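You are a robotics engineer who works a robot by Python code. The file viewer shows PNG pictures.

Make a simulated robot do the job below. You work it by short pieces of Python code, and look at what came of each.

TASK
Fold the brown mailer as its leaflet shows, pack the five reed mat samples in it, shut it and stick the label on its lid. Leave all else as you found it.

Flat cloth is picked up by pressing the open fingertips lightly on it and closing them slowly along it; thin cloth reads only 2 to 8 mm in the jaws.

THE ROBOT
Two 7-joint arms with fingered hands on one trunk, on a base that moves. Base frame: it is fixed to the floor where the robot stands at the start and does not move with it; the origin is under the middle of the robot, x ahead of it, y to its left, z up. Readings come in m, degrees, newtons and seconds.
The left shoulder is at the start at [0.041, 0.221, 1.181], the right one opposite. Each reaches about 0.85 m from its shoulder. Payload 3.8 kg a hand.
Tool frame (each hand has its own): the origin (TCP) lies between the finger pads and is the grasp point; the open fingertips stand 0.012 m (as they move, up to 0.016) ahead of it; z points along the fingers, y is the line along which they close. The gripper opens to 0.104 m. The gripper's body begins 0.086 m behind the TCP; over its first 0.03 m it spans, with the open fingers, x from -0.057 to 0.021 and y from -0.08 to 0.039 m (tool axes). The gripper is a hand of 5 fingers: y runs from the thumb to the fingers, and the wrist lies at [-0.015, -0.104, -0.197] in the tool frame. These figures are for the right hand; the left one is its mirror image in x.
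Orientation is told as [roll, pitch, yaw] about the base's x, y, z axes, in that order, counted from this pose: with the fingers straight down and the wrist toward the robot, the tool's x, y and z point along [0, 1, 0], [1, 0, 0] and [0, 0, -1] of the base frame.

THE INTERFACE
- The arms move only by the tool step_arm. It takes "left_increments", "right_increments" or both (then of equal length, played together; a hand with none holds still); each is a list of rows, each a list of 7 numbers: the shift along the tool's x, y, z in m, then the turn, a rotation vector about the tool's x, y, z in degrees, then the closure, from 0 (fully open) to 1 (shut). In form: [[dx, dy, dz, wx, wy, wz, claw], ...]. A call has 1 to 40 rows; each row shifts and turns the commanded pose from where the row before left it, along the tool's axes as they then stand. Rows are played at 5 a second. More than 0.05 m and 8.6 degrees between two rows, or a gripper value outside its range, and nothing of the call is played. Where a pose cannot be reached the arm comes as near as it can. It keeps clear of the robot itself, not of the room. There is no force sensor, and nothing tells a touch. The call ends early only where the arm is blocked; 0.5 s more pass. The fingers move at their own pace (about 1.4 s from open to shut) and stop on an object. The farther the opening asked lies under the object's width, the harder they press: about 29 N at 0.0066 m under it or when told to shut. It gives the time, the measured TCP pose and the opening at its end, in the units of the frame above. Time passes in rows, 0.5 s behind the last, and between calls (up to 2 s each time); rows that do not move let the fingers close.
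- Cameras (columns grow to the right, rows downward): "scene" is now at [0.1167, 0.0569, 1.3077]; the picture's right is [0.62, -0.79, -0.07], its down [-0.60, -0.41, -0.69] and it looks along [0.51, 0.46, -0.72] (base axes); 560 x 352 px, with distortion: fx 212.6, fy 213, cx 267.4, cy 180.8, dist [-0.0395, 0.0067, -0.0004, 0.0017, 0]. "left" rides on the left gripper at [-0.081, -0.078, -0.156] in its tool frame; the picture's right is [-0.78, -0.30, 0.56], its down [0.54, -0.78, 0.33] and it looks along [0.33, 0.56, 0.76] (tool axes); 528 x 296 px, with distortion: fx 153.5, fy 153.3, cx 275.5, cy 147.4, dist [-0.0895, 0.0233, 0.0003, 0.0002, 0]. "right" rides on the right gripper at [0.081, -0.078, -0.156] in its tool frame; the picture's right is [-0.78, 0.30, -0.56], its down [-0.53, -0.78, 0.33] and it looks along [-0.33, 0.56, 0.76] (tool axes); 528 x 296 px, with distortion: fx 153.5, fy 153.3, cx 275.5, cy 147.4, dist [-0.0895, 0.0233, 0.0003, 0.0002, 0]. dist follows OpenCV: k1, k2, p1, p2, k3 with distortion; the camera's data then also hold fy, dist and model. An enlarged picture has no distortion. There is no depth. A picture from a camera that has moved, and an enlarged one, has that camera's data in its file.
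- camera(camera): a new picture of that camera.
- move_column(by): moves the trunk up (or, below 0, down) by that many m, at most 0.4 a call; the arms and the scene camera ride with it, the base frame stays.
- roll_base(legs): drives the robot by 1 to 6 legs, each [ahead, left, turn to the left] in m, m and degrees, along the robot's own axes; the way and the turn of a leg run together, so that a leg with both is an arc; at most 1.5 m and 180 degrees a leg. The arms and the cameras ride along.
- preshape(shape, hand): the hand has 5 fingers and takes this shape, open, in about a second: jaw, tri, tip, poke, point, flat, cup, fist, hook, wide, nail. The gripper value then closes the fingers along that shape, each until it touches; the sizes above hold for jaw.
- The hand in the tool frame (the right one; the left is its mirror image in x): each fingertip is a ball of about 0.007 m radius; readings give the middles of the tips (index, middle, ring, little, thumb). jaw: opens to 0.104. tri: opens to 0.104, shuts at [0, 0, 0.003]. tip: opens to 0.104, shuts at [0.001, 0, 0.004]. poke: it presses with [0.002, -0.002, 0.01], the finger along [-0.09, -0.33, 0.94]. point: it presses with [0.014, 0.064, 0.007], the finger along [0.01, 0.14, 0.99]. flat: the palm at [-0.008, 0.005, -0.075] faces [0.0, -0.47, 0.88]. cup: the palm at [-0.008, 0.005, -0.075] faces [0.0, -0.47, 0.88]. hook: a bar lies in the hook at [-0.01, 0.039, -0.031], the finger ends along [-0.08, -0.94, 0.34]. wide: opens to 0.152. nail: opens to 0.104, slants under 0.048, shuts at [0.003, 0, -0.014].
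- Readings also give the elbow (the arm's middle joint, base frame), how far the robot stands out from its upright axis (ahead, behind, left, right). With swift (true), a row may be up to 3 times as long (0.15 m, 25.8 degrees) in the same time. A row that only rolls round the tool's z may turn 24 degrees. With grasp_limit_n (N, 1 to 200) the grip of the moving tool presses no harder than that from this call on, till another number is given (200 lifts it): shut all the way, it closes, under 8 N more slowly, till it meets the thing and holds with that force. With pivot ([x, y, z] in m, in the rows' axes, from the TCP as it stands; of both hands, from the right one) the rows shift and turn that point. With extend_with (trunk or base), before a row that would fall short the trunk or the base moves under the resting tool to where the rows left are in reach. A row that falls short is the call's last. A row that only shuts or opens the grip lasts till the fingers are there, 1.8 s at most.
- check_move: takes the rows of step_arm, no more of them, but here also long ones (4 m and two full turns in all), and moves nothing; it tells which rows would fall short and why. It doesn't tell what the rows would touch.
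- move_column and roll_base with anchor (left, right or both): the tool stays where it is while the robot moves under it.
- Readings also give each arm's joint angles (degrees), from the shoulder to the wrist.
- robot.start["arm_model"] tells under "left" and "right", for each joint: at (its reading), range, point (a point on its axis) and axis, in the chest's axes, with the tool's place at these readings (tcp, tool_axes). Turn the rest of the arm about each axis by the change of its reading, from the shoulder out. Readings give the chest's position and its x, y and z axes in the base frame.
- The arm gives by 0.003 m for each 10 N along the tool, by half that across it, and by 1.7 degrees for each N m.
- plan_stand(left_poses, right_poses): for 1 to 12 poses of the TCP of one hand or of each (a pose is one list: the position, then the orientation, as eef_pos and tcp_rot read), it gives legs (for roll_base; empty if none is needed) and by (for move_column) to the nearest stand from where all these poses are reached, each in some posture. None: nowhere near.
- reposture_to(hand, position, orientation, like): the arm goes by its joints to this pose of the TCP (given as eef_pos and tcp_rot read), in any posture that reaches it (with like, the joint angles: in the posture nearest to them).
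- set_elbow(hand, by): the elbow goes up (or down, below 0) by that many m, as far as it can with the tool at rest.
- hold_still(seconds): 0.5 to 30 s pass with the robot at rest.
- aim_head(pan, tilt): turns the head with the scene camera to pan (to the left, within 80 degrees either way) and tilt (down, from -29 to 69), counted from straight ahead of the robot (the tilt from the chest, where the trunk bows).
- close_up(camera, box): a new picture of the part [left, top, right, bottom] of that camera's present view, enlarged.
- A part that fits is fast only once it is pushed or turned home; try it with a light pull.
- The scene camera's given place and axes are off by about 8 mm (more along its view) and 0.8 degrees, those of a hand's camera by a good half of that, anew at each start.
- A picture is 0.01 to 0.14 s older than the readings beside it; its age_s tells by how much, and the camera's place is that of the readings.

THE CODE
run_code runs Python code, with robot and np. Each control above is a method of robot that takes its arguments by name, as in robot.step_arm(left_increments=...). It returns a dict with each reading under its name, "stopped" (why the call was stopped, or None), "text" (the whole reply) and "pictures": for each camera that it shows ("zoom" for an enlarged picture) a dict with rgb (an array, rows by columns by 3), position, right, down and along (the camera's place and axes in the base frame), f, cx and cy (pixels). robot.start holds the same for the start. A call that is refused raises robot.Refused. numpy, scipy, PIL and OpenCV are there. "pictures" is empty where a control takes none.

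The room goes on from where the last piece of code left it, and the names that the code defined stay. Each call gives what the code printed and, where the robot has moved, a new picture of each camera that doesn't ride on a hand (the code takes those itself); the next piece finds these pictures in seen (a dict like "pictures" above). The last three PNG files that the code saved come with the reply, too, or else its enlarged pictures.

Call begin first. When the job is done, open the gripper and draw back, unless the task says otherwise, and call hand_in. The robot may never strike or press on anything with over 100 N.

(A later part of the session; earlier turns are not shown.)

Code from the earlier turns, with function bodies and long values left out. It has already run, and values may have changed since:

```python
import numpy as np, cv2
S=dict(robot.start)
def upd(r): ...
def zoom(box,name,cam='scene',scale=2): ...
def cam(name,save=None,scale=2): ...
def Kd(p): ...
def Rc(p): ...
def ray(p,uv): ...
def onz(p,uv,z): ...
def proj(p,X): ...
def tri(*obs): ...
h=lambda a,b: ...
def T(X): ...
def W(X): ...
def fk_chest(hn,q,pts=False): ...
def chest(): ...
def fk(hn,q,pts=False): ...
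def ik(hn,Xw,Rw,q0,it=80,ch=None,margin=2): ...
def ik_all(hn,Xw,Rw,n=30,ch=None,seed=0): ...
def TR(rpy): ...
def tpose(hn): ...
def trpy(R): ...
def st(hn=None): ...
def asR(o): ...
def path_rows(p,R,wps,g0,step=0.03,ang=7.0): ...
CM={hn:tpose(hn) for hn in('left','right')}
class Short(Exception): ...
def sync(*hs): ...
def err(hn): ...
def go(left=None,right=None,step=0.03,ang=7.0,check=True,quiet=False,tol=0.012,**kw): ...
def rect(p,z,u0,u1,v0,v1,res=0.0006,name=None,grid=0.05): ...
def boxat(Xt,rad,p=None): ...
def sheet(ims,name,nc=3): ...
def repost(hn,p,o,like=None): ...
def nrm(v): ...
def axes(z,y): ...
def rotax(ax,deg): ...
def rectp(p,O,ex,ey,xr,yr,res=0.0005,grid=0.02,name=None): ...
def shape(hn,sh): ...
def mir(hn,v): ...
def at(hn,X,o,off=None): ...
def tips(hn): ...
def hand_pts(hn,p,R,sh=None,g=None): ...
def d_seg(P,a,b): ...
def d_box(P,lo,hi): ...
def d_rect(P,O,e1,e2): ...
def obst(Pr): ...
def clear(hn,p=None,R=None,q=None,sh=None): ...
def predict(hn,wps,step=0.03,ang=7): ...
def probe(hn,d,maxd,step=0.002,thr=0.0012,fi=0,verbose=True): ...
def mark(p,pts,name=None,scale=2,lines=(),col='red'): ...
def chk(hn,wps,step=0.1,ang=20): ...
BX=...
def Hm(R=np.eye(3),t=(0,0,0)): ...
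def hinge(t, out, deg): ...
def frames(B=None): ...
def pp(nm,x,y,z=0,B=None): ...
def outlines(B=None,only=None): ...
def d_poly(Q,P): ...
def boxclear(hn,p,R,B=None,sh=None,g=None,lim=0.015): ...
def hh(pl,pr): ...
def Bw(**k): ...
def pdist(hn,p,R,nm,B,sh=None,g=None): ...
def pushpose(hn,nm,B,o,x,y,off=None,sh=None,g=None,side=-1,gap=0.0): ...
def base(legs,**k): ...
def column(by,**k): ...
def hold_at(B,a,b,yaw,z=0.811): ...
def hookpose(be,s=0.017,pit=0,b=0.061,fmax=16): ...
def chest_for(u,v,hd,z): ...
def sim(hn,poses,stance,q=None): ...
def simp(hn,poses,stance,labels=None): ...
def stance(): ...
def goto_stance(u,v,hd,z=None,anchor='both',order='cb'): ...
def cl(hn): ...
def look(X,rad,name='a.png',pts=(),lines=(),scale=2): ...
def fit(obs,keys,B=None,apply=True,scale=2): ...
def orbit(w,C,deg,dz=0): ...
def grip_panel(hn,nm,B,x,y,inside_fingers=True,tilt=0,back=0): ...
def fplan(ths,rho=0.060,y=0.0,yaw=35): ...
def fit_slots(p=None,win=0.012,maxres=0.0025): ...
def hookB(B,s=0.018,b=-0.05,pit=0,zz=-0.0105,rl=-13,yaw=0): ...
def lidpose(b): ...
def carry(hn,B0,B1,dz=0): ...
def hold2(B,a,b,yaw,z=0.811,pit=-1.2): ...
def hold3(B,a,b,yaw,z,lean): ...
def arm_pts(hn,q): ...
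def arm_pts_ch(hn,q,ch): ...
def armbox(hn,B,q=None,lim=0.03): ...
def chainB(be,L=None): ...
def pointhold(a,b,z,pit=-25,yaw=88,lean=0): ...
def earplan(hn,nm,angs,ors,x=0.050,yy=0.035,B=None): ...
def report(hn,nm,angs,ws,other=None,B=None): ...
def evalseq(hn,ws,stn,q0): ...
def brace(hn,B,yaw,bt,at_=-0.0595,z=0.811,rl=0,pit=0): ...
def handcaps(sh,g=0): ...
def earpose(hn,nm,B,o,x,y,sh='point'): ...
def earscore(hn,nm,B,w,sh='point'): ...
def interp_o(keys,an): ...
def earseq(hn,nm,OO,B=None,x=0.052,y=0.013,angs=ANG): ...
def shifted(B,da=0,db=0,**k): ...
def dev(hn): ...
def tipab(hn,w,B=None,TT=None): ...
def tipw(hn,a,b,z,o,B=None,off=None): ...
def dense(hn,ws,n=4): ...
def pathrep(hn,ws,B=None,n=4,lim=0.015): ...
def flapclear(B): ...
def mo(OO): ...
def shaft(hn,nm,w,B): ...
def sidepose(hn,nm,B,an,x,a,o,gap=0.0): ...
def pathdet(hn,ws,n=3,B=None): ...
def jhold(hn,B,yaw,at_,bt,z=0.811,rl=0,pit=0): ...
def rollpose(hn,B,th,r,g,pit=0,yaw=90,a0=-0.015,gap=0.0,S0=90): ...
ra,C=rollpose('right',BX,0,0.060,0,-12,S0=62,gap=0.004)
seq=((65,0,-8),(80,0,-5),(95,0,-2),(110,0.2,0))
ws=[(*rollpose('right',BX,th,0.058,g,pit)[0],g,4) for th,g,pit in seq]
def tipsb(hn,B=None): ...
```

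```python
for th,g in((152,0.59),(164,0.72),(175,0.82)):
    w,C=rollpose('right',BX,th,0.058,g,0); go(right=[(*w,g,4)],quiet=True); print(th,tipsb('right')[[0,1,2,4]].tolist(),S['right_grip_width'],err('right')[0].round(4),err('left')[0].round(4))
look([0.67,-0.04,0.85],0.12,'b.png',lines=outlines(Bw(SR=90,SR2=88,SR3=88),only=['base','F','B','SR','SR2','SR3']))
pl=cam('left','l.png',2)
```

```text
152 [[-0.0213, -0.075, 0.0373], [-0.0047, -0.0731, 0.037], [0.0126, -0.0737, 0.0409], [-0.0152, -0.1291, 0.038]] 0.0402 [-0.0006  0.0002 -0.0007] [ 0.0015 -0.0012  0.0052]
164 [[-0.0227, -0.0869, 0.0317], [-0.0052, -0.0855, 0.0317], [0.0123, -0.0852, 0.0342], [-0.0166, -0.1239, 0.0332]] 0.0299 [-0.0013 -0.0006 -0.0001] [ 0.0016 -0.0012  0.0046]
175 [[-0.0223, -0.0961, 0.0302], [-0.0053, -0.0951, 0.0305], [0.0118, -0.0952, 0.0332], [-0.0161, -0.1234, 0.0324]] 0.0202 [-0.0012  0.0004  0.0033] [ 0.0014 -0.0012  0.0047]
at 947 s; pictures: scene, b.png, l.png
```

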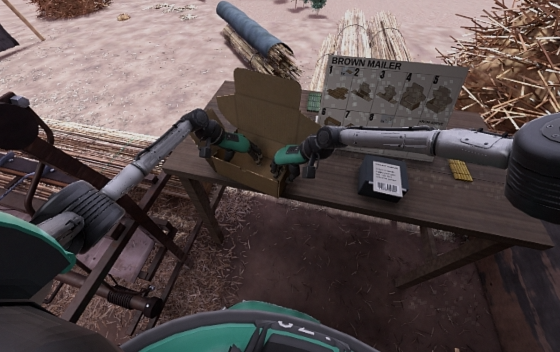

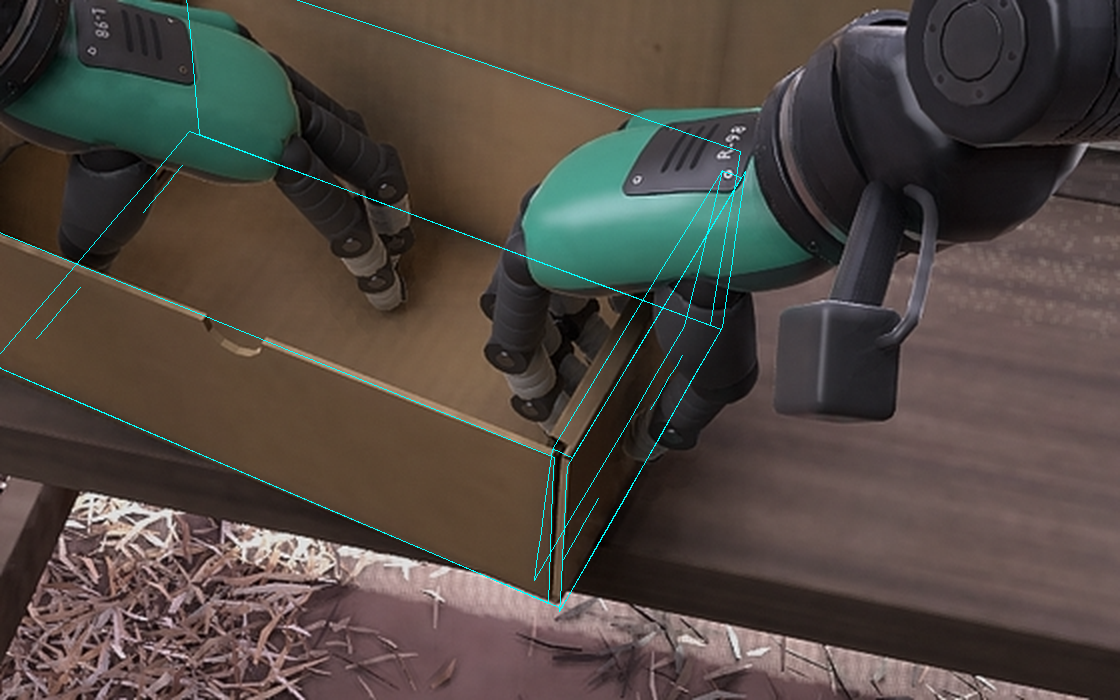

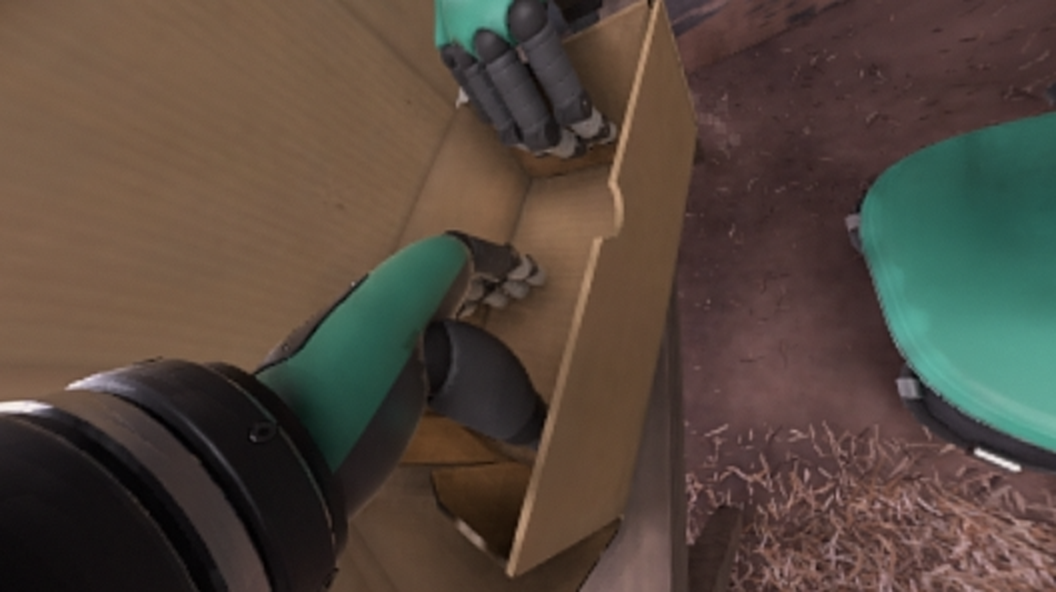

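```python
p,R=CM['right']; d=rotax([0,0,1],BX['yaw'])@[0,0.003,0]
go(right=[(p+d+[0,0,0.002],R,0.92,4)],quiet=True); print(tipsb('right')[[0,1,2,4]].tolist(),S['right_grip_width'],err('right')[0].round(4))
upd(robot.hold_still(seconds=3))
p,R=CM['right']; d=rotax([0,0,1],BX['yaw'])@[0,0.004,0]
go(right=[(p+d+[0,0,0.004],R,0.6,4)],quiet=True); print(tipsb('right')[[0,1,2,4]].tolist())
z=zoom([215,5,345,115],'l.png',cam='left')
look([0.67,-0.04,0.85],0.12,'b.png')
```

```text
[[-0.0219, -0.0946, 0.0299], [-0.0058, -0.0945, 0.03], [0.0101, -0.0946, 0.0343], [-0.0164, -0.1201, 0.0319]] 0.0164 [-0.0018 -0.0006  0.0011]
[[-0.0217, -0.0716, 0.0327], [-0.0051, -0.0744, 0.0331], [0.0122, -0.0763, 0.0361], [-0.0165, -0.135, 0.0333]]
at 953 s; pictures: scene, l.png, b.png
```

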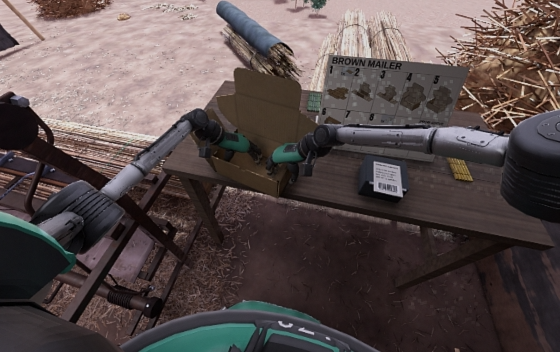

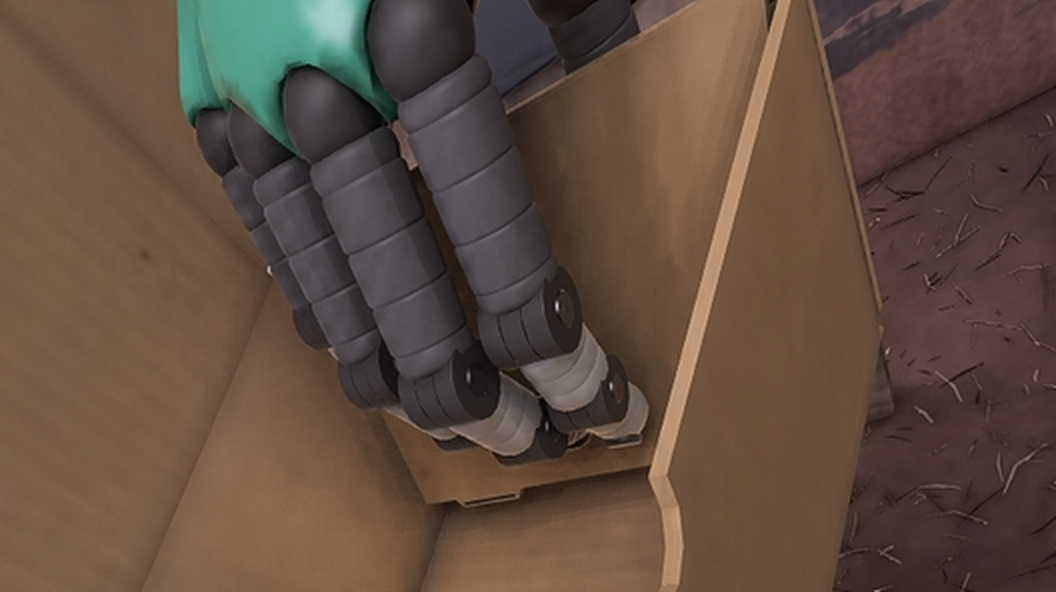

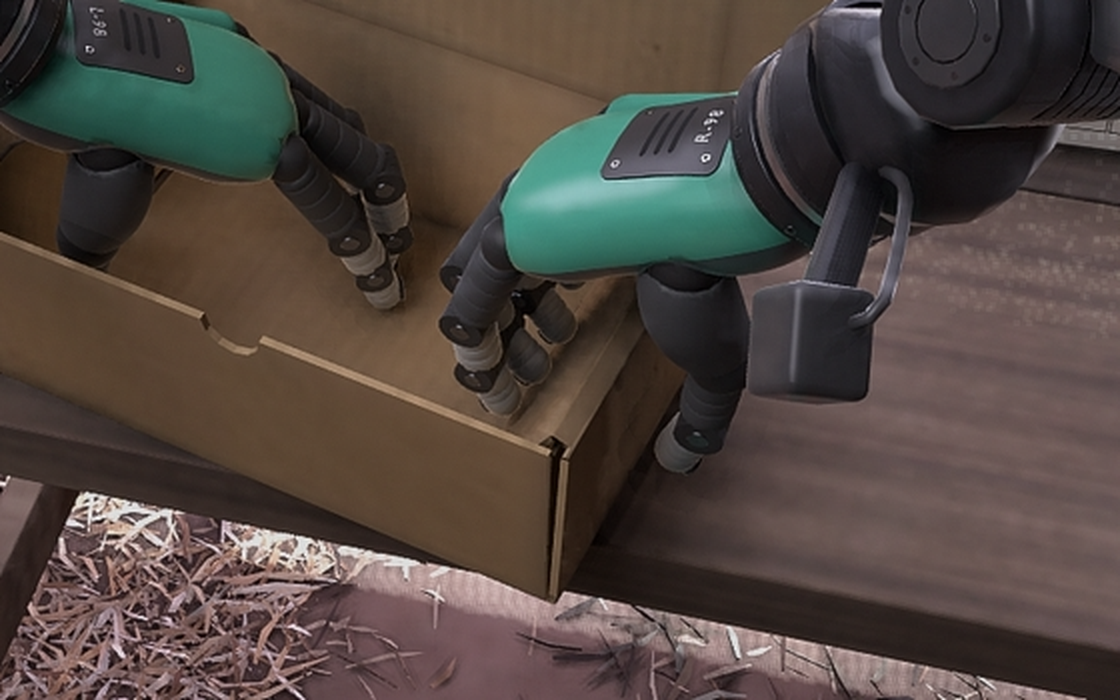

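```python
p,R=CM['right']; d=rotax([0,0,1],BX['yaw'])@[0,-0.005,0]
go(right=[(p+d+[0,0,-0.002],R,0.78,4),(p+d+[0,0,-0.004],R,0.92,4)],quiet=True); print(tipsb('right')[[0,1,2,4]].tolist(),S['right_grip_width'],err('right')[0].round(4))
z=zoom([245,55,325,100],'l.png',cam='left')
look(pp('base',-0.02,-0.11,0.05),0.07,'b.png')
pr=cam('right','r.png',2)
```

```text
[[-0.0216, -0.1006, 0.029], [-0.0053, -0.1, 0.0294], [0.0101, -0.0942, 0.0318], [-0.0174, -0.1206, 0.0323]] 0.017 [-0.002 -0.002  0.   ]
at 956 s; pictures: scene, l.png, b.png, r.png
```

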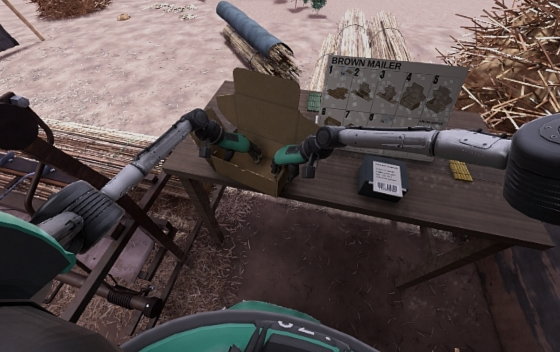

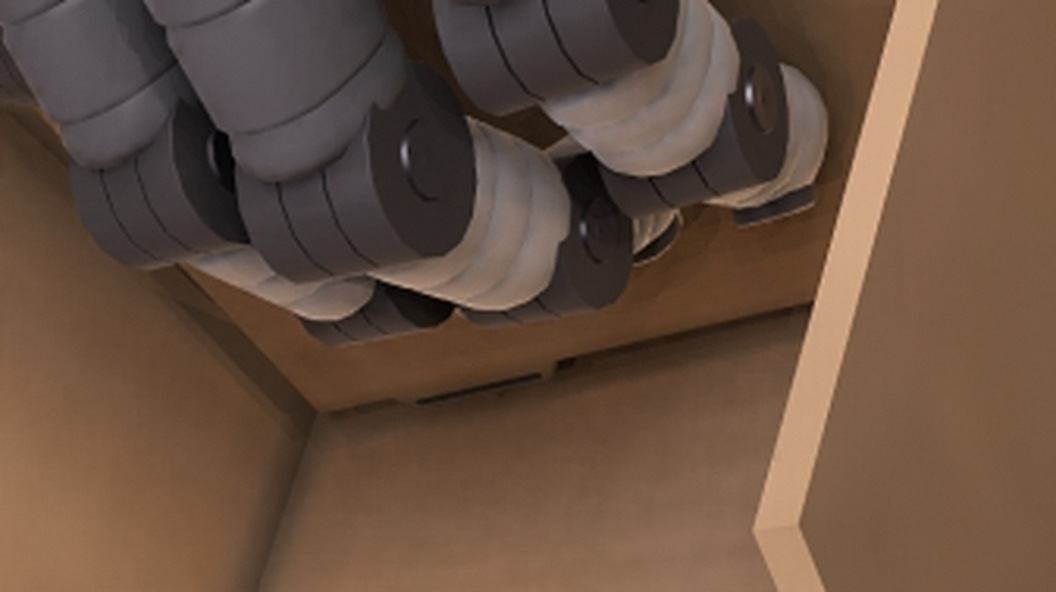

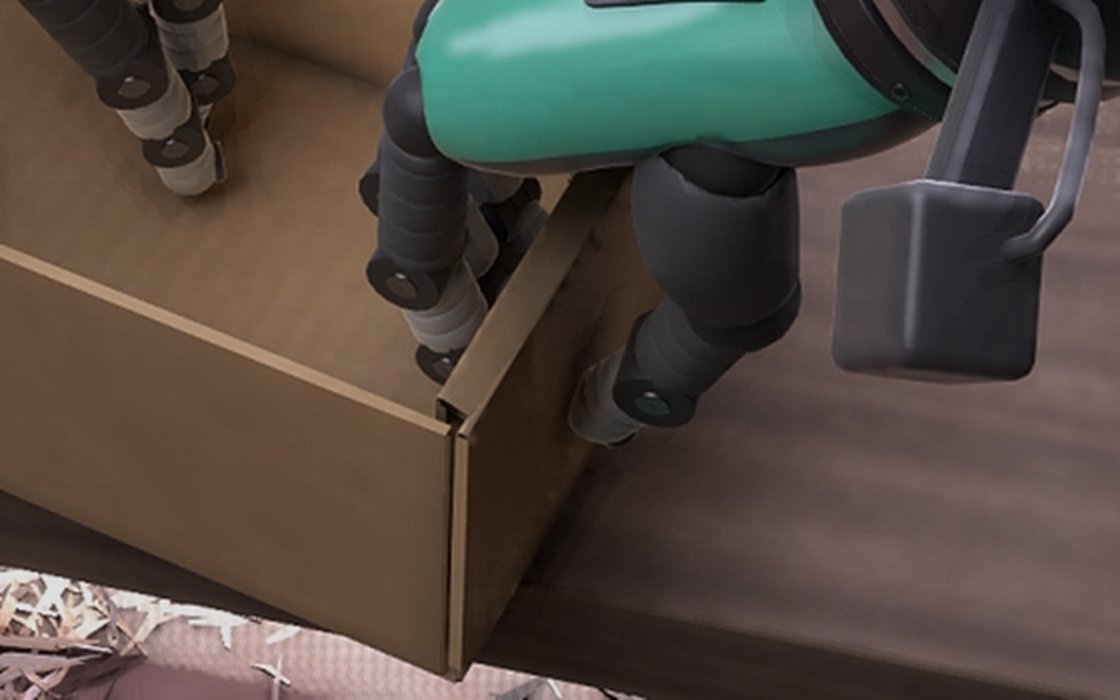

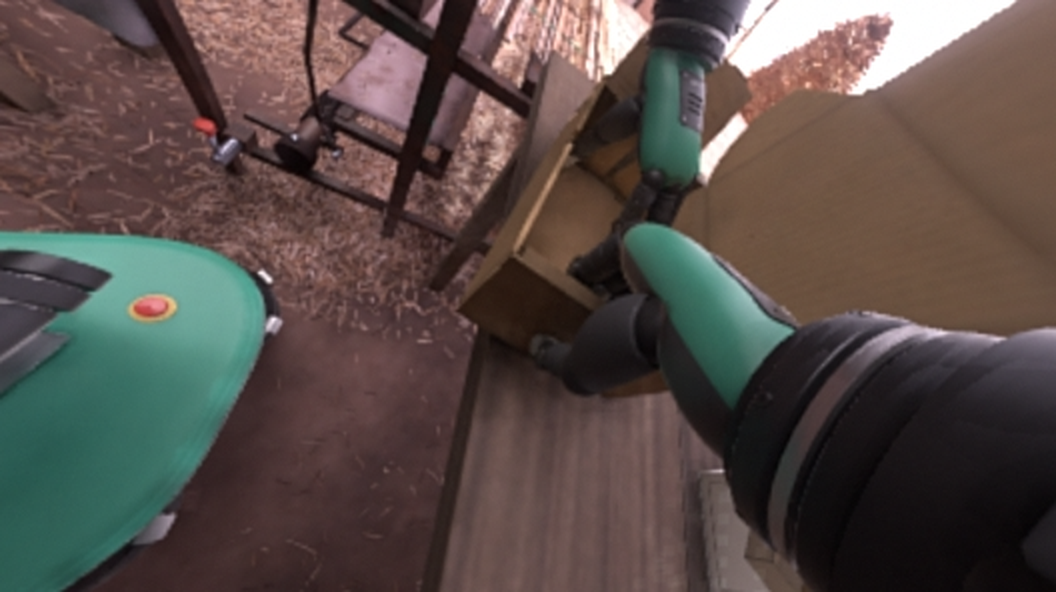

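```python
p,R=CM['right']
go(right=[(p+[0,0,-0.006],R,None,5)],quiet=True); print(tipsb('right')[[0,1,2,4]].tolist(),S['right_grip_width'],err('right')[0].round(4),err('left')[0].round(4))
z=zoom([245,55,325,100],'l.png',cam='left')
look(pp('base',-0.02,-0.11,0.05),0.07,'b.png')
```

```text
[[-0.0217, -0.0998, 0.0283], [-0.0049, -0.0995, 0.0276], [0.0116, -0.0987, 0.0317], [-0.0164, -0.1185, 0.03]] 0.0115 [-0.0004 -0.      0.0051] [-0.     -0.      0.0049]
at 957 s; pictures: scene, l.png, b.png
```

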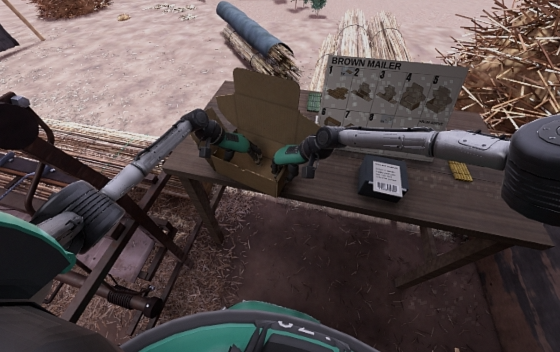

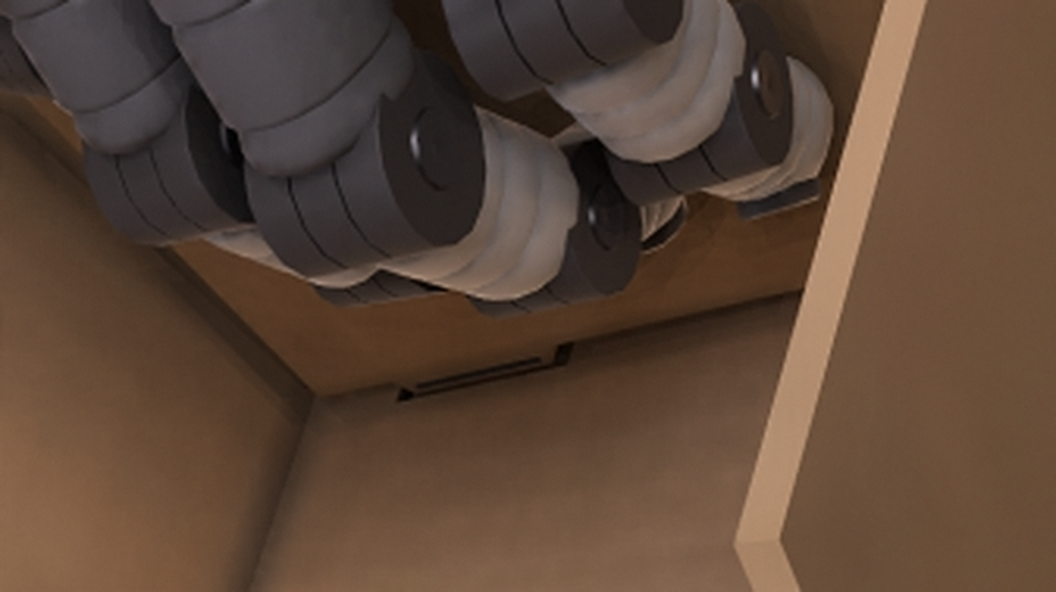

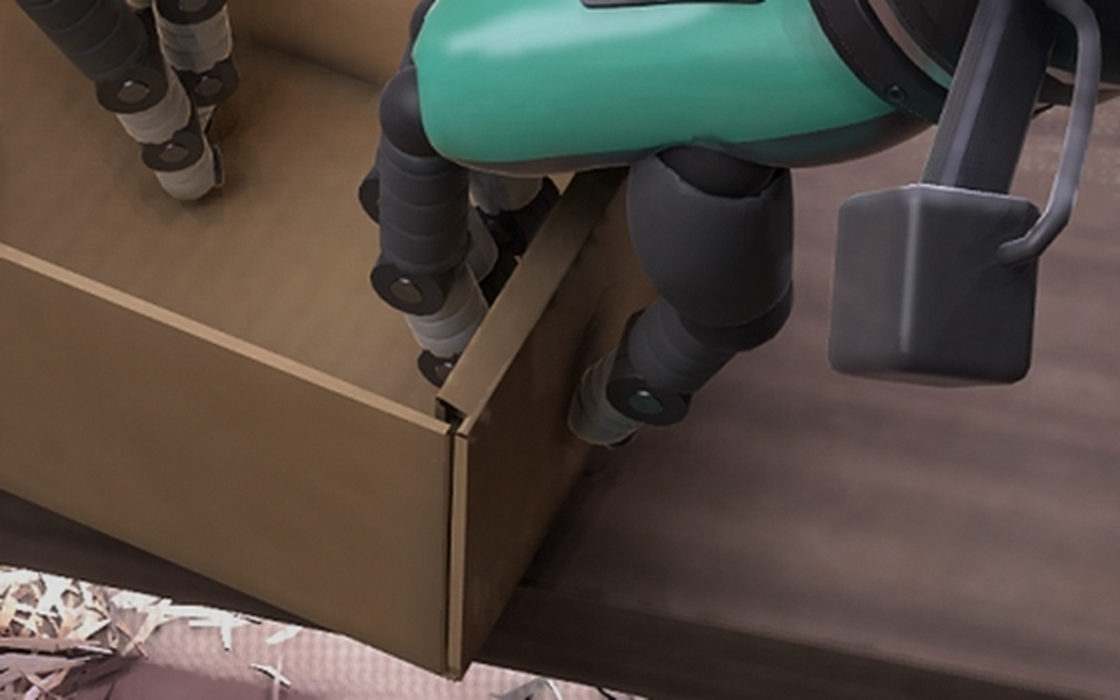

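```python
upd(robot.hold_still(seconds=8))
p,R=CM['right']; d=rotax([0,0,1],BX['yaw'])@[0,0.004,0]
go(right=[(p+[0,0,0.004],R,None,2),(p+d+[0,0,0.006],R,0.6,4)],quiet=True); print(tipsb('right')[[0,1,2,4]].tolist())
z=zoom([235,40,335,100],'l.png',cam='left')
look(pp('base',-0.02,-0.11,0.05),0.1,'b.png')
```

```text
[[-0.0228, -0.0776, 0.0287], [-0.0049, -0.0775, 0.0271], [0.0107, -0.0778, 0.0319], [-0.0175, -0.1346, 0.0285]]
at 967 s; pictures: scene, l.png, b.png
```

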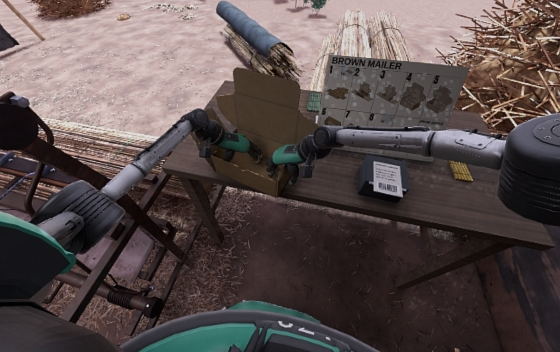

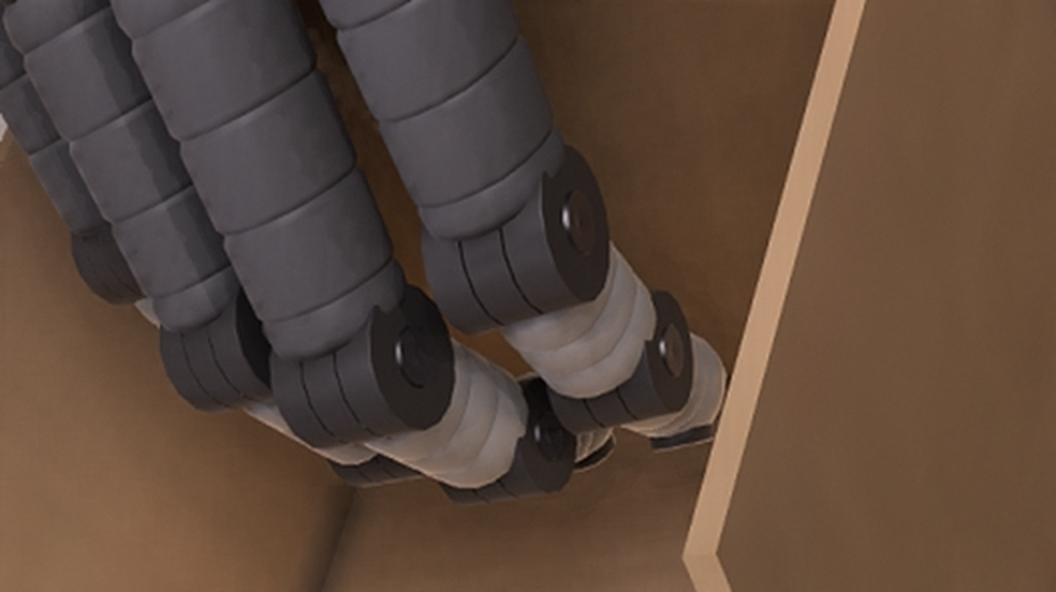

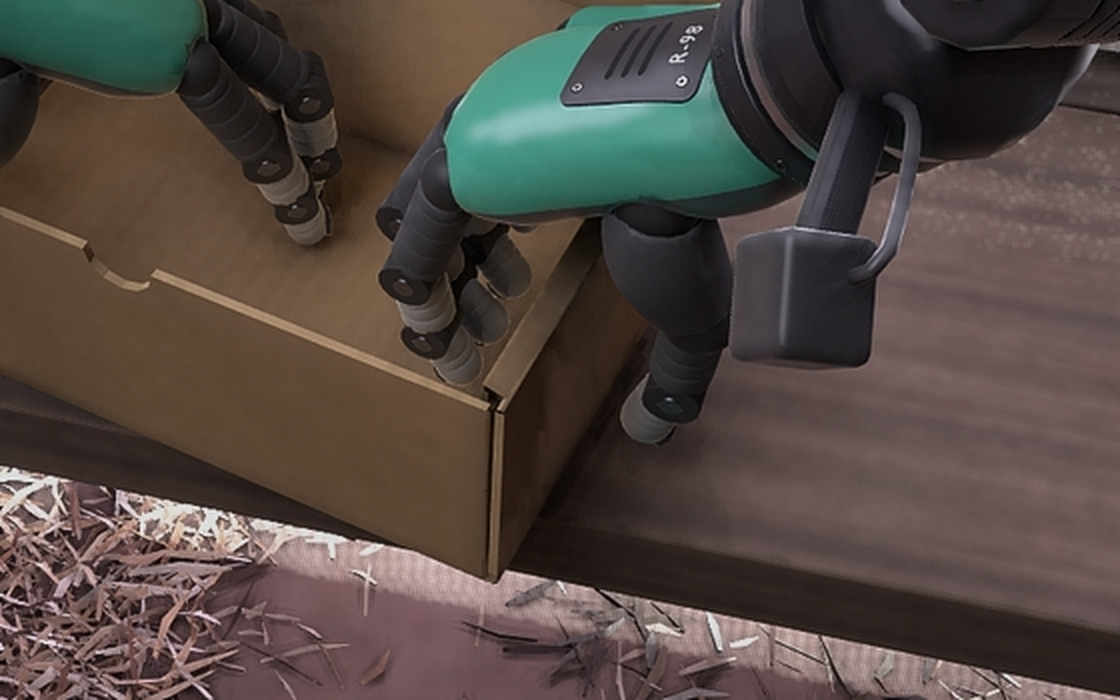

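```python
p,R=CM['right']; go(right=[(p+[0,0,0.085],R),(p+[-0.04,-0.04,0.10],R)],step=0.02,quiet=True)
BX.update(SR=90,SR2=90,SR3=90,FR=90,BR=90)
z=zoom([235,5,375,100],'l.png',cam='left')
look(pp('base',0,-0.02,0.05),0.17,'b.png',lines=outlines(only=['base','F','B','SR','SL','SL3','L']))
```

```text
at 969 s; pictures: scene, l.png, b.png
```

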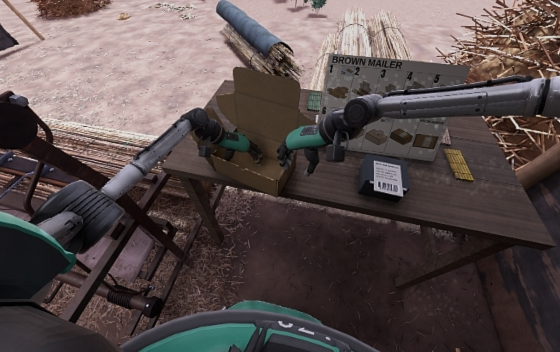

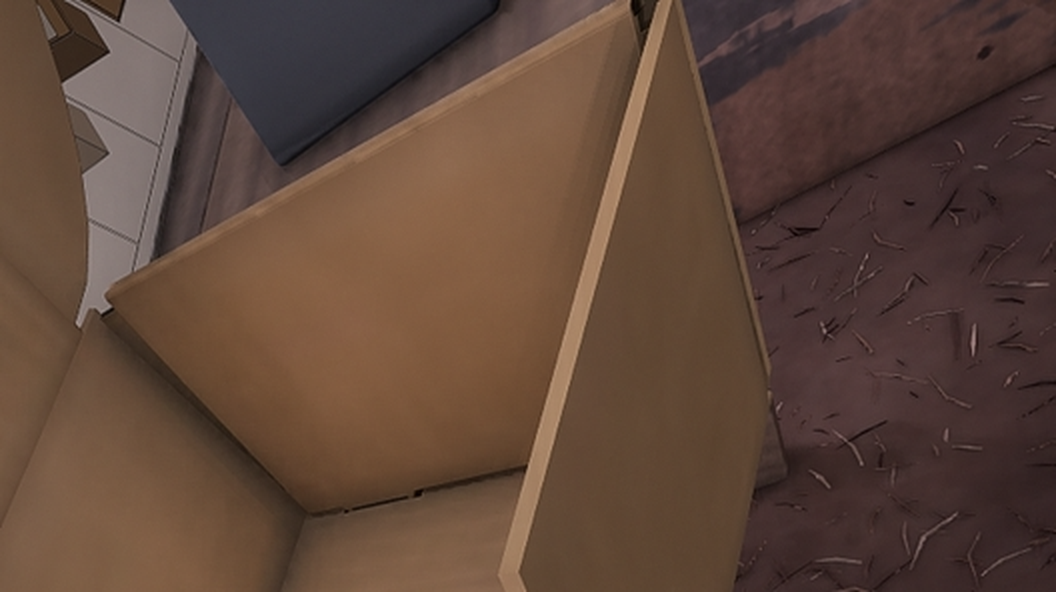

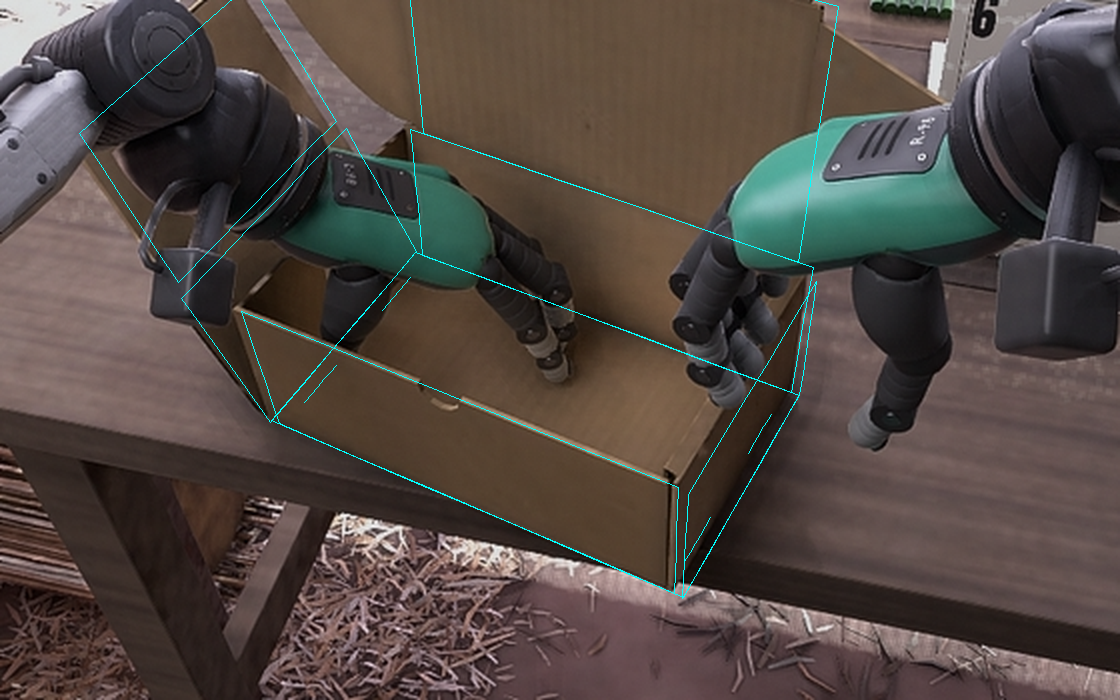

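```python
BX.update(shifted(BX,0,0.004))
p,R=CM['left']; d=rotax([0,0,1],BX['yaw'])@[0.002,-0.003,0]; R2=rotax([0,0,1],-3)@R
ws=[(p+d+[0,0,0.014],R2),(p+d+[0,0,0.12],R2),([0.55,0.13,0.96],[0,-10,-35])]
pathrep('left',ws)
go(left=[(*ws[0],None,3),ws[1],ws[2]],step=0.025)
p,R=CM['right']; go(right=[(p+[-0.05,-0.06,0.0],R)],quiet=True)
pa=look(pp('base',0,0,0.08),0.22,'b.png',lines=outlines())
```

```text
left {'base': (-4, 0.25), 'F': (8, 0.25), 'B': (5, 0.25), 'armSL3': (9, 0.25), 'table': (0, 0.25), 'L': (10, 1.5)} q [-24, 64, 15, 129, 71, -47, -9] emax 0.0002
left T [0.5508 0.1298 0.9609] [  0.2 -10.  -34.7] w 0.1013 q [-21, 60, 14, 129, 68, -51, -10] el [0.14 0.34 1.11] t 972.6
   err mm [ 0.8 -0.2  0.9] deg [ 0.2 -0.1  0.3]
at 974 s; pictures: scene, b.png
```

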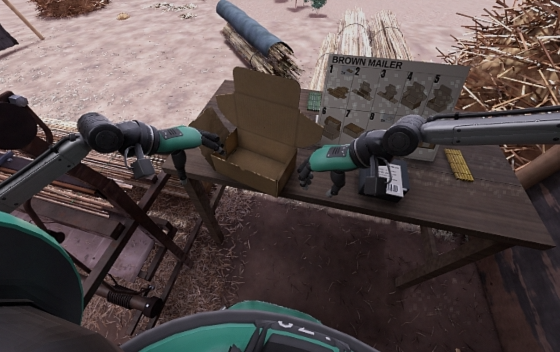

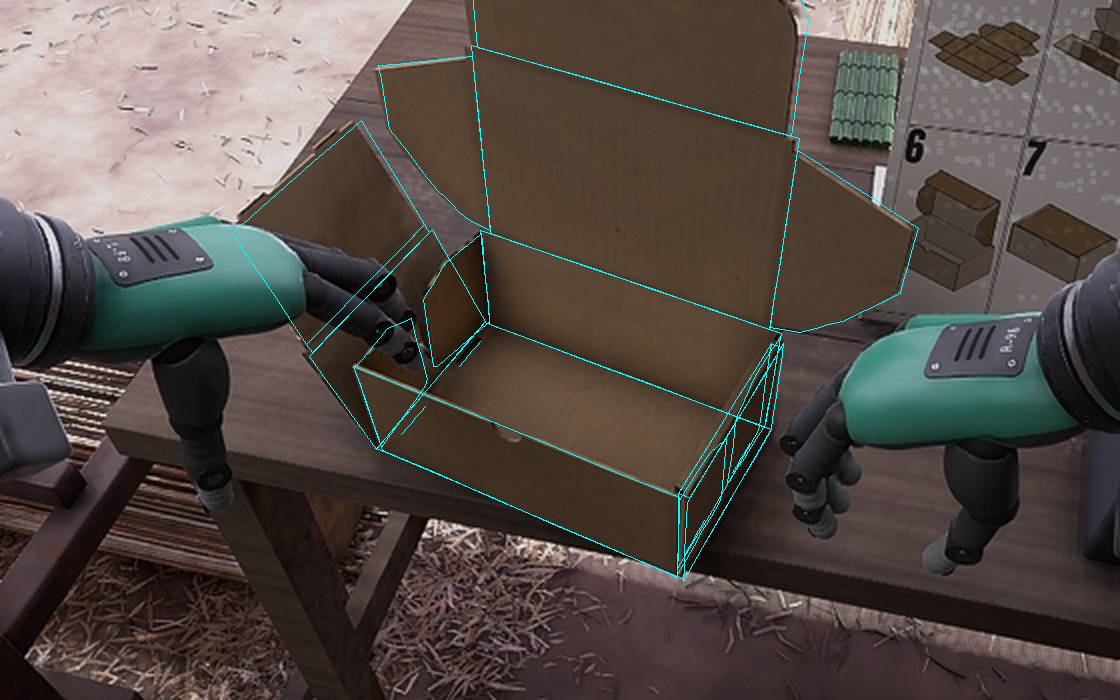

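```python
BT=Bw(u=0.708,v=-0.01,yaw=8)
def wallpinch(hn,B,a=-0.015,z=0.055,pit=0):
    sg=1 if hn=='left' else -1
    return (pp('base',a,sg*0.1145,z,B),asR([0,pit,-sg*90+B['yaw']]))
rH=jhold('right',BT,50,-0.053,-0.087)
LSEQ=((0,0,-12,62),(0,0,-12,90),(50,0,-10,90),(95,0,-2,90),(138,0.46,0,90),(178,0.85,0,90))
for stn in((0.15,-0.136,0,1.25),(0.2,-0.136,0,1.25),(0.2,-0.18,0,1.25)):
    print(stn); simp('right',[wallpinch('right',BX,pit=-8),wallpinch('right',BT,pit=-8),rH],stn)
    simp('left',[rollpose('left',BT,th,0.058,g,pit,S0=s0,yaw=(70 if s0<90 else 80 if th==0 else 90))[0] for th,g,pit,s0 in LSEQ],stn)
print(flapclear(BT))
```

```text
(0.15, -0.136, 0, 1.25)
   r 0 [82, 19, -109, 72, 120, -26, -45] e0.000 disp 0.122
   r 1 [74, 5, -91, 28, 131, -65, -92] e0.000 disp 0.097
   r 2 [83, 3, -122, 55, 113, -21, -17] e0.000 disp 0.131
   l 0 [24, 56, -15, 77, 103, -72, -72] e0.000 post 0.042
   l 1 [35, 50, -22, 76, 100, -79, -71] e0.000 roller 0.075
   l 2 [45, 42, -29, 69, 96, -84, -77] e0.000 roller 0.104
   l 3 [46, 39, -35, 70, 87, -81, -72] e0.000 roller 0.115
   l 4 [45, 36, -38, 66, 84, -77, -74] e0.000 roller 0.129
   l 5 [44, 35, -38, 61, 85, -76, -78] e0.000 roller 0.131
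(0.2, -0.136, 0, 1.25)
   r 0 [88, 22, -118, 86, 110, -16, -30] e0.000 disp 0.126
   r 1 [74, 21, -94, 59, 127, -54, -81] e0.000 disp 0.097
   r 2 [95, 1, -139, 72, 102, -8, 12] e0.000 disp 0.142
   l 0 [6, 62, -4, 89, 108, -68, -71] e0.000 roller 0.031
   l 1 [21, 58, -15, 90, 105, -74, -69] e0.000 roller 0.056
   l 2 [33, 50, -25, 84, 99, -80, -72] e0.000 roller 0.075
   l 3 [36, 47, -32, 85, 90, -78, -67] e0.000 roller 0.083
   l 4 [35, 43, -35, 82, 85, -75, -68] e0.000 roller 0.096
   l 5 [34, 43, -35, 78, 86, -74, -73] e0.000 roller 0.098
(0.2, -0.18, 0, 1.25)
   r 0 [88, 14, -119, 81, 109, -16, -25] e0.000 disp 0.128
   r 1 [73, 14, -94, 54, 126, -53, -78] e0.000 disp 0.097
   r 2 [92, -4, -136, 65, 102, -12, 12] e0.000 disp 0.142
   l 0 [8, 63, -3, 81, 111, -73, -77] e0.000 post 0.042
   l 1 [22, 59, -13, 83, 107, -78, -75] e0.000 roller 0.083
   l 2 [33, 52, -23, 79, 101, -84, -78] e0.000 roller 0.112
   l 3 [35, 49, -29, 81, 92, -81, -73] e0.000 roller 0.119
   l 4 [34, 46, -32, 78, 88, -77, -74] e0.000 roller 0.131
   l 5 [33, 45, -32, 74, 88, -76, -78] e0.000 roller 0.133
{'post': 0.287, 'leaflet': 0.032, 'disp': 0.125}
at 974 s; pictures: none, as the robot has not moved
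```

```python
w=wallpinch('right',BX,pit=-5); wu=(w[0]+[0,0,0.06],w[1])
pathrep('right',[wu,w])
go(right=[wu,w],step=0.02,quiet=True)
go(right=[(*w,0.8,3),(*w,1.0,4)],grasp_limit_n=20); print(tipsb('right')[[0,1,2,4]].tolist())
BT=Bw(u=0.703,v=-0.01,yaw=8)
go(right=[(*carry('right',BX,BT,0.001),None,14)])
BX.update(BT)
pa=look(pp('base',0,0,0.08),0.22,'b.png',lines=outlines())
```

```text
right {'SR': (13, 1.5), 'SR2': (13, 1.75), 'SR3': (12, 1.75), 'table': (44, 2.0)} q [85, 17, -113, 73, 119, -26, -41] emax 0.0000
right T [ 0.6534 -0.0615  0.8589] [-0.3 -4.7 76.5] w 0.004 q [84, 17, -112, 72, 118, -27, -41] el [ 0.46 -0.41  1.2 ] t 979.5
   err mm [-1.1  0.4 -0.1] deg [-0.4 -0.2  0.1]
[[-0.0212, -0.1033, 0.0521], [-0.0047, -0.1066, 0.052], [0.0118, -0.1073, 0.0549], [-0.0173, -0.1233, 0.0517]]
right T [ 0.7046 -0.1255  0.8591] [-0.2 -5.  98.1] w 0.0033 q [74, 9, -94, 37, 129, -62, -87] el [ 0.45 -0.37  1.15] t 982.7
   err mm [ 0.5 -0.  -0.9] deg [ 0.  -0.2  0.1]
at 983 s; pictures: scene, b.png
```

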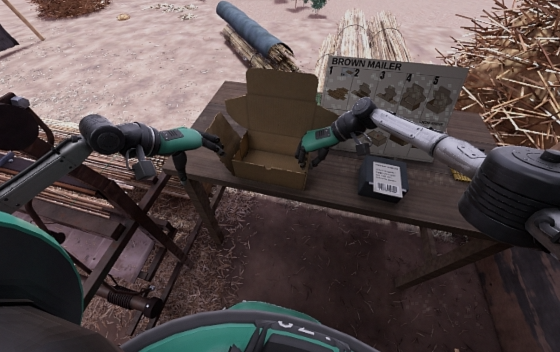

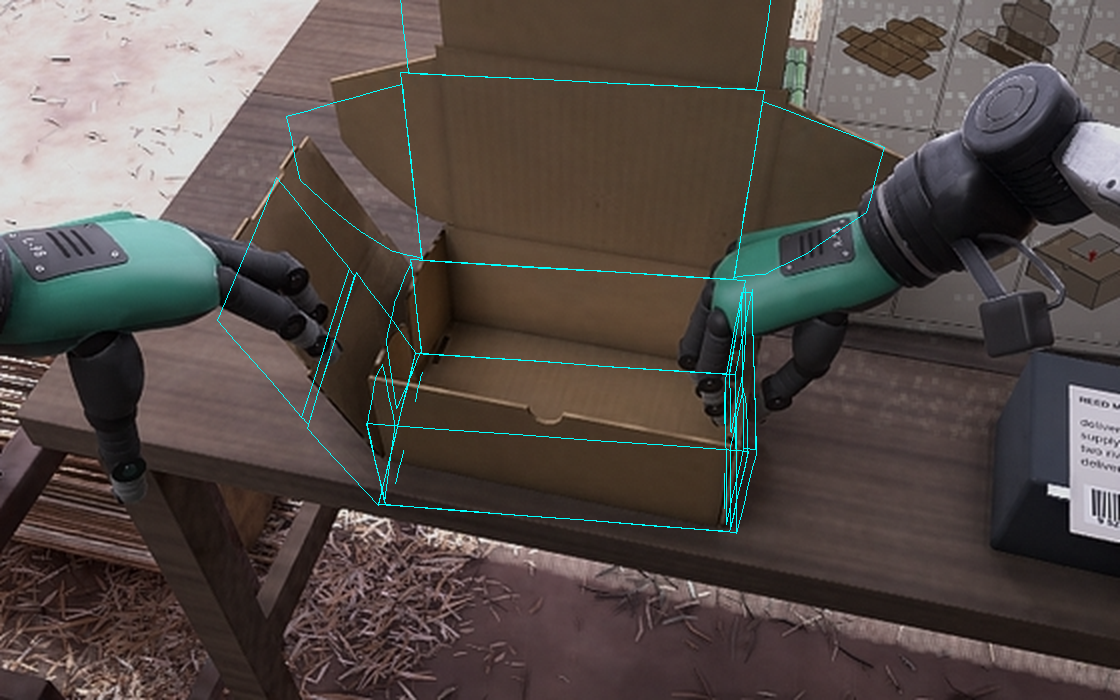

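```python
p,R=CM['right']
go(right=[(p,R,0.6,4)],quiet=True,grasp_limit_n=200)
go(right=[(p+[-0.005,0,0.07],R),(p+[-0.07,-0.05,0.09],asR([0,-5,65]))],step=0.02,quiet=True)
BX.update(u=0.718,v=-0.012,yaw=1)
pa=look(pp('base',0,0,0.08),0.22,'b.png',lines=outlines())
```

```text
at 987 s; pictures: scene, b.png
```

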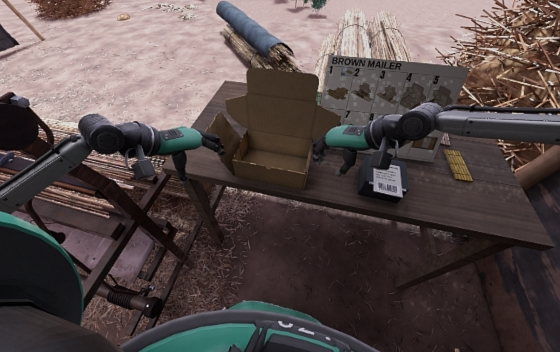

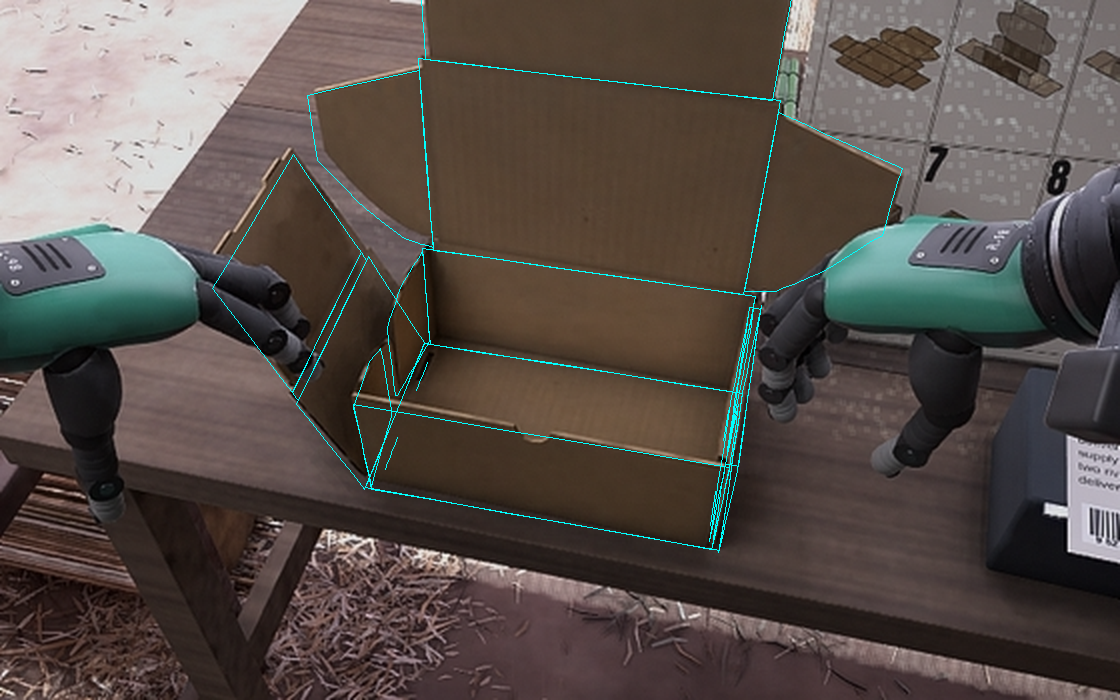

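```python
obs=[(pa,'F',0.0845,-0.1134,355,395),(pa,'F',0.0845,0.1134,731,466),(pa,'F',0,-0.1134,372,482),(pa,'F',0,0.1134,713,545),(pa,'L',0.135,0.1056,421,57),(pa,'L',0.135,-0.1056,780,100),(pa,'B',0.0845,0.1134,425,246),(pa,'base',0.0368,0.110,426,368),(pa,'SL3',0.082,0.064,215,280),(pa,'SL3',0.082,-0.064,291,150)]
fit(obs,['u','v','yaw','F','B','L','SL'])
rH=jhold('right',BX,50,-0.053,-0.087)
for stn in((0.15,-0.136,0,1.25),(0.19,-0.16,0,1.25)):
    print(stn); simp('right',[rH],stn)
    simp('left',[rollpose('left',BX,th,0.058,g,pit,S0=s0,yaw=(60 if s0<90 else 75 if th==0 else 85 if th==50 else 90))[0] for th,g,pit,s0 in LSEQ],stn)
mark(pa,[],'b.png',2,outlines(only=['base','F','B','L','SL','SL3']))
```

```text
{'u': 0.7235, 'v': -0.0119, 'yaw': 0.3964, 'F': 88.4297, 'B': 87.7005, 'L': -1.4191, 'SL': 64.7591} rms px 1.7
(0.15, -0.136, 0, 1.25)
   r 0 [84, 2, -123, 54, 100, -20, 3] e0.000 disp 0.140
   l 0 [34, 51, -20, 68, 99, -73, -71] e0.000 roller 0.056
   l 1 [46, 44, -26, 62, 97, -84, -77] e0.000 roller 0.092
   l 2 [53, 36, -32, 55, 93, -88, -83] e0.000 roller 0.123
   l 3 [56, 31, -39, 51, 87, -87, -86] e0.000 roller 0.147
   l 4 [55, 28, -41, 47, 84, -83, -88] e0.000 roller 0.163
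   l 5 [56, 26, -41, 40, 84, -82, -93] e0.000 roller 0.170
(0.19, -0.16, 0, 1.25)
   r 0 [89, 0, -130, 65, 82, -17, 30] e0.000 disp 0.151
   l 0 [23, 57, -13, 75, 104, -72, -73] e0.000 roller 0.057
   l 1 [37, 51, -22, 72, 101, -83, -77] e0.000 roller 0.089
   l 2 [44, 44, -28, 67, 97, -88, -81] e0.000 roller 0.115
   l 3 [47, 40, -35, 65, 89, -87, -82] e0.000 roller 0.133
   l 4 [46, 37, -37, 62, 86, -83, -84] e0.000 roller 0.146
   l 5 [46, 36, -37, 57, 86, -82, -88] e0.000 roller 0.151
at 987 s; pictures: b.png
```

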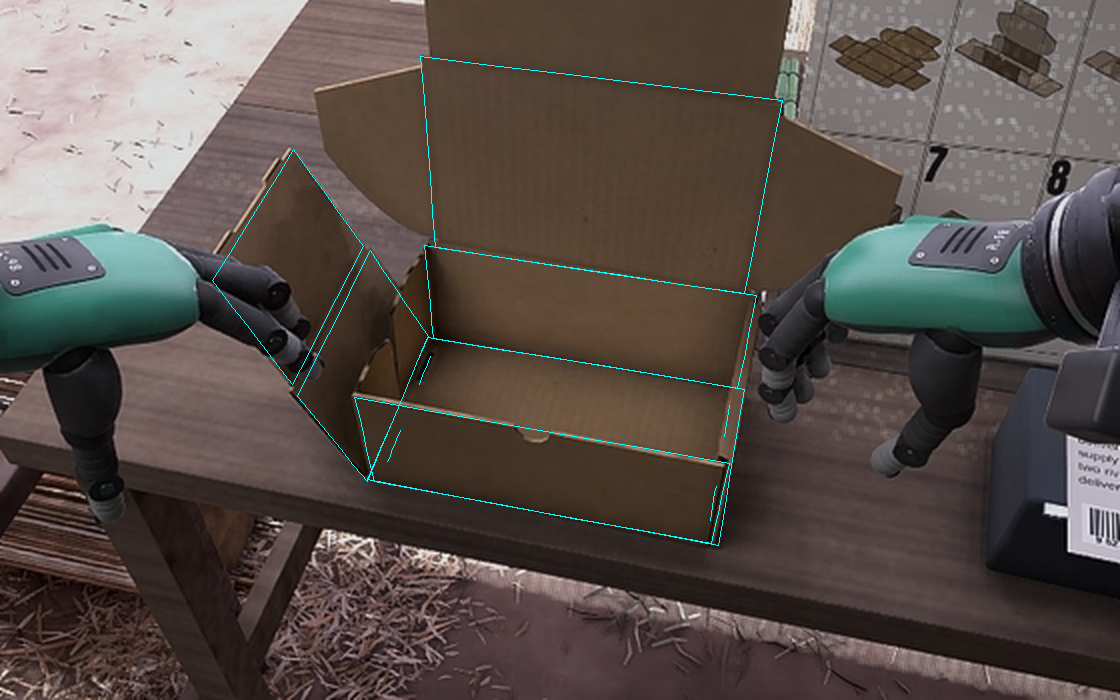

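```python
p,R=CM['right']; go(right=[(p+[0,0.02,0.02],R,0.0,3)],quiet=True)
r0=jhold('right',BX,54,-0.049,-0.085,z=0.92); r1=jhold('right',BX,54,-0.049,-0.085,z=0.82); r2=jhold('right',BX,50,-0.053,-0.087,z=0.817); r3=jhold('right',BX,50,-0.053,-0.087,z=0.806)
pathrep('right',[r0,r1,r2])
go(right=[r0],quiet=True); go(right=[r1,(*r2,None,2),(*r3,None,4)],step=0.02); print(tipsb('right').tolist())
la,C=rollpose('left',BX,0,0.060,0,-10,yaw=55,S0=60,gap=0.006)
lp=[([0.60,0.19,0.95],[0,-10,-35]),la]
pathdet('left',lp)
```

```text
right {'L': (8, 1.5), 'F': (7, 3.0), 'B': (4, 3.0), 'SR3': (13, 2.75), 'table': (7, 3.0), 'base': (3, 3.0)} q [85, 3, -124, 56, 101, -20, 4] emax 0.0002
right T [ 0.7097 -0.0515  0.8135] [-0.2 -1.  50.3] w 0.0946 q [81, 4, -119, 55, 94, -21, 4] el [ 0.46 -0.35  1.17] t 992.9
   err mm [0.3 1.6 5.5] deg [ 0.6 -0.8 -0.1]
[[0.019, 0.0092, 0.0081], [0.0319, -0.0021, 0.0066], [0.0451, -0.013, 0.0107], [0.0554, -0.0239, 0.0292], [-0.0527, -0.0859, 0.0073]]
0.33 [-18, 62, 12, 123, 73, -49, -15] e0.000 el [0.15 0.35 1.12] wr [0.46 0.24 1.13] {} {} {}
0.67 [-14, 63, 10, 117, 77, -49, -20] e0.000 el [0.16 0.35 1.12] wr [0.48 0.26 1.13] {} {} {}
1.0 [-9, 64, 6, 112, 81, -49, -25] e0.000 el [0.17 0.35 1.12] wr [0.5  0.28 1.13] {} {} {'SL3': -8}
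1.33 [4, 63, -5, 100, 90, -53, -39] e0.000 el [0.21 0.35 1.12] wr [0.53 0.31 1.12] {} {} {'SL3': -10}
1.67 [17, 58, -12, 87, 94, -61, -53] e0.000 el [0.24 0.33 1.1 ] wr [0.57 0.33 1.11] {} {'roller': 54, 'post': 59} {'SL3': -8}
2.0 [29, 52, -17, 72, 95, -69, -65] e0.000 el [0.28 0.31 1.1 ] wr [0.61 0.36 1.1 ] {} {'roller': 53} {'SL3': 4}
at 993 s; pictures: scene
```

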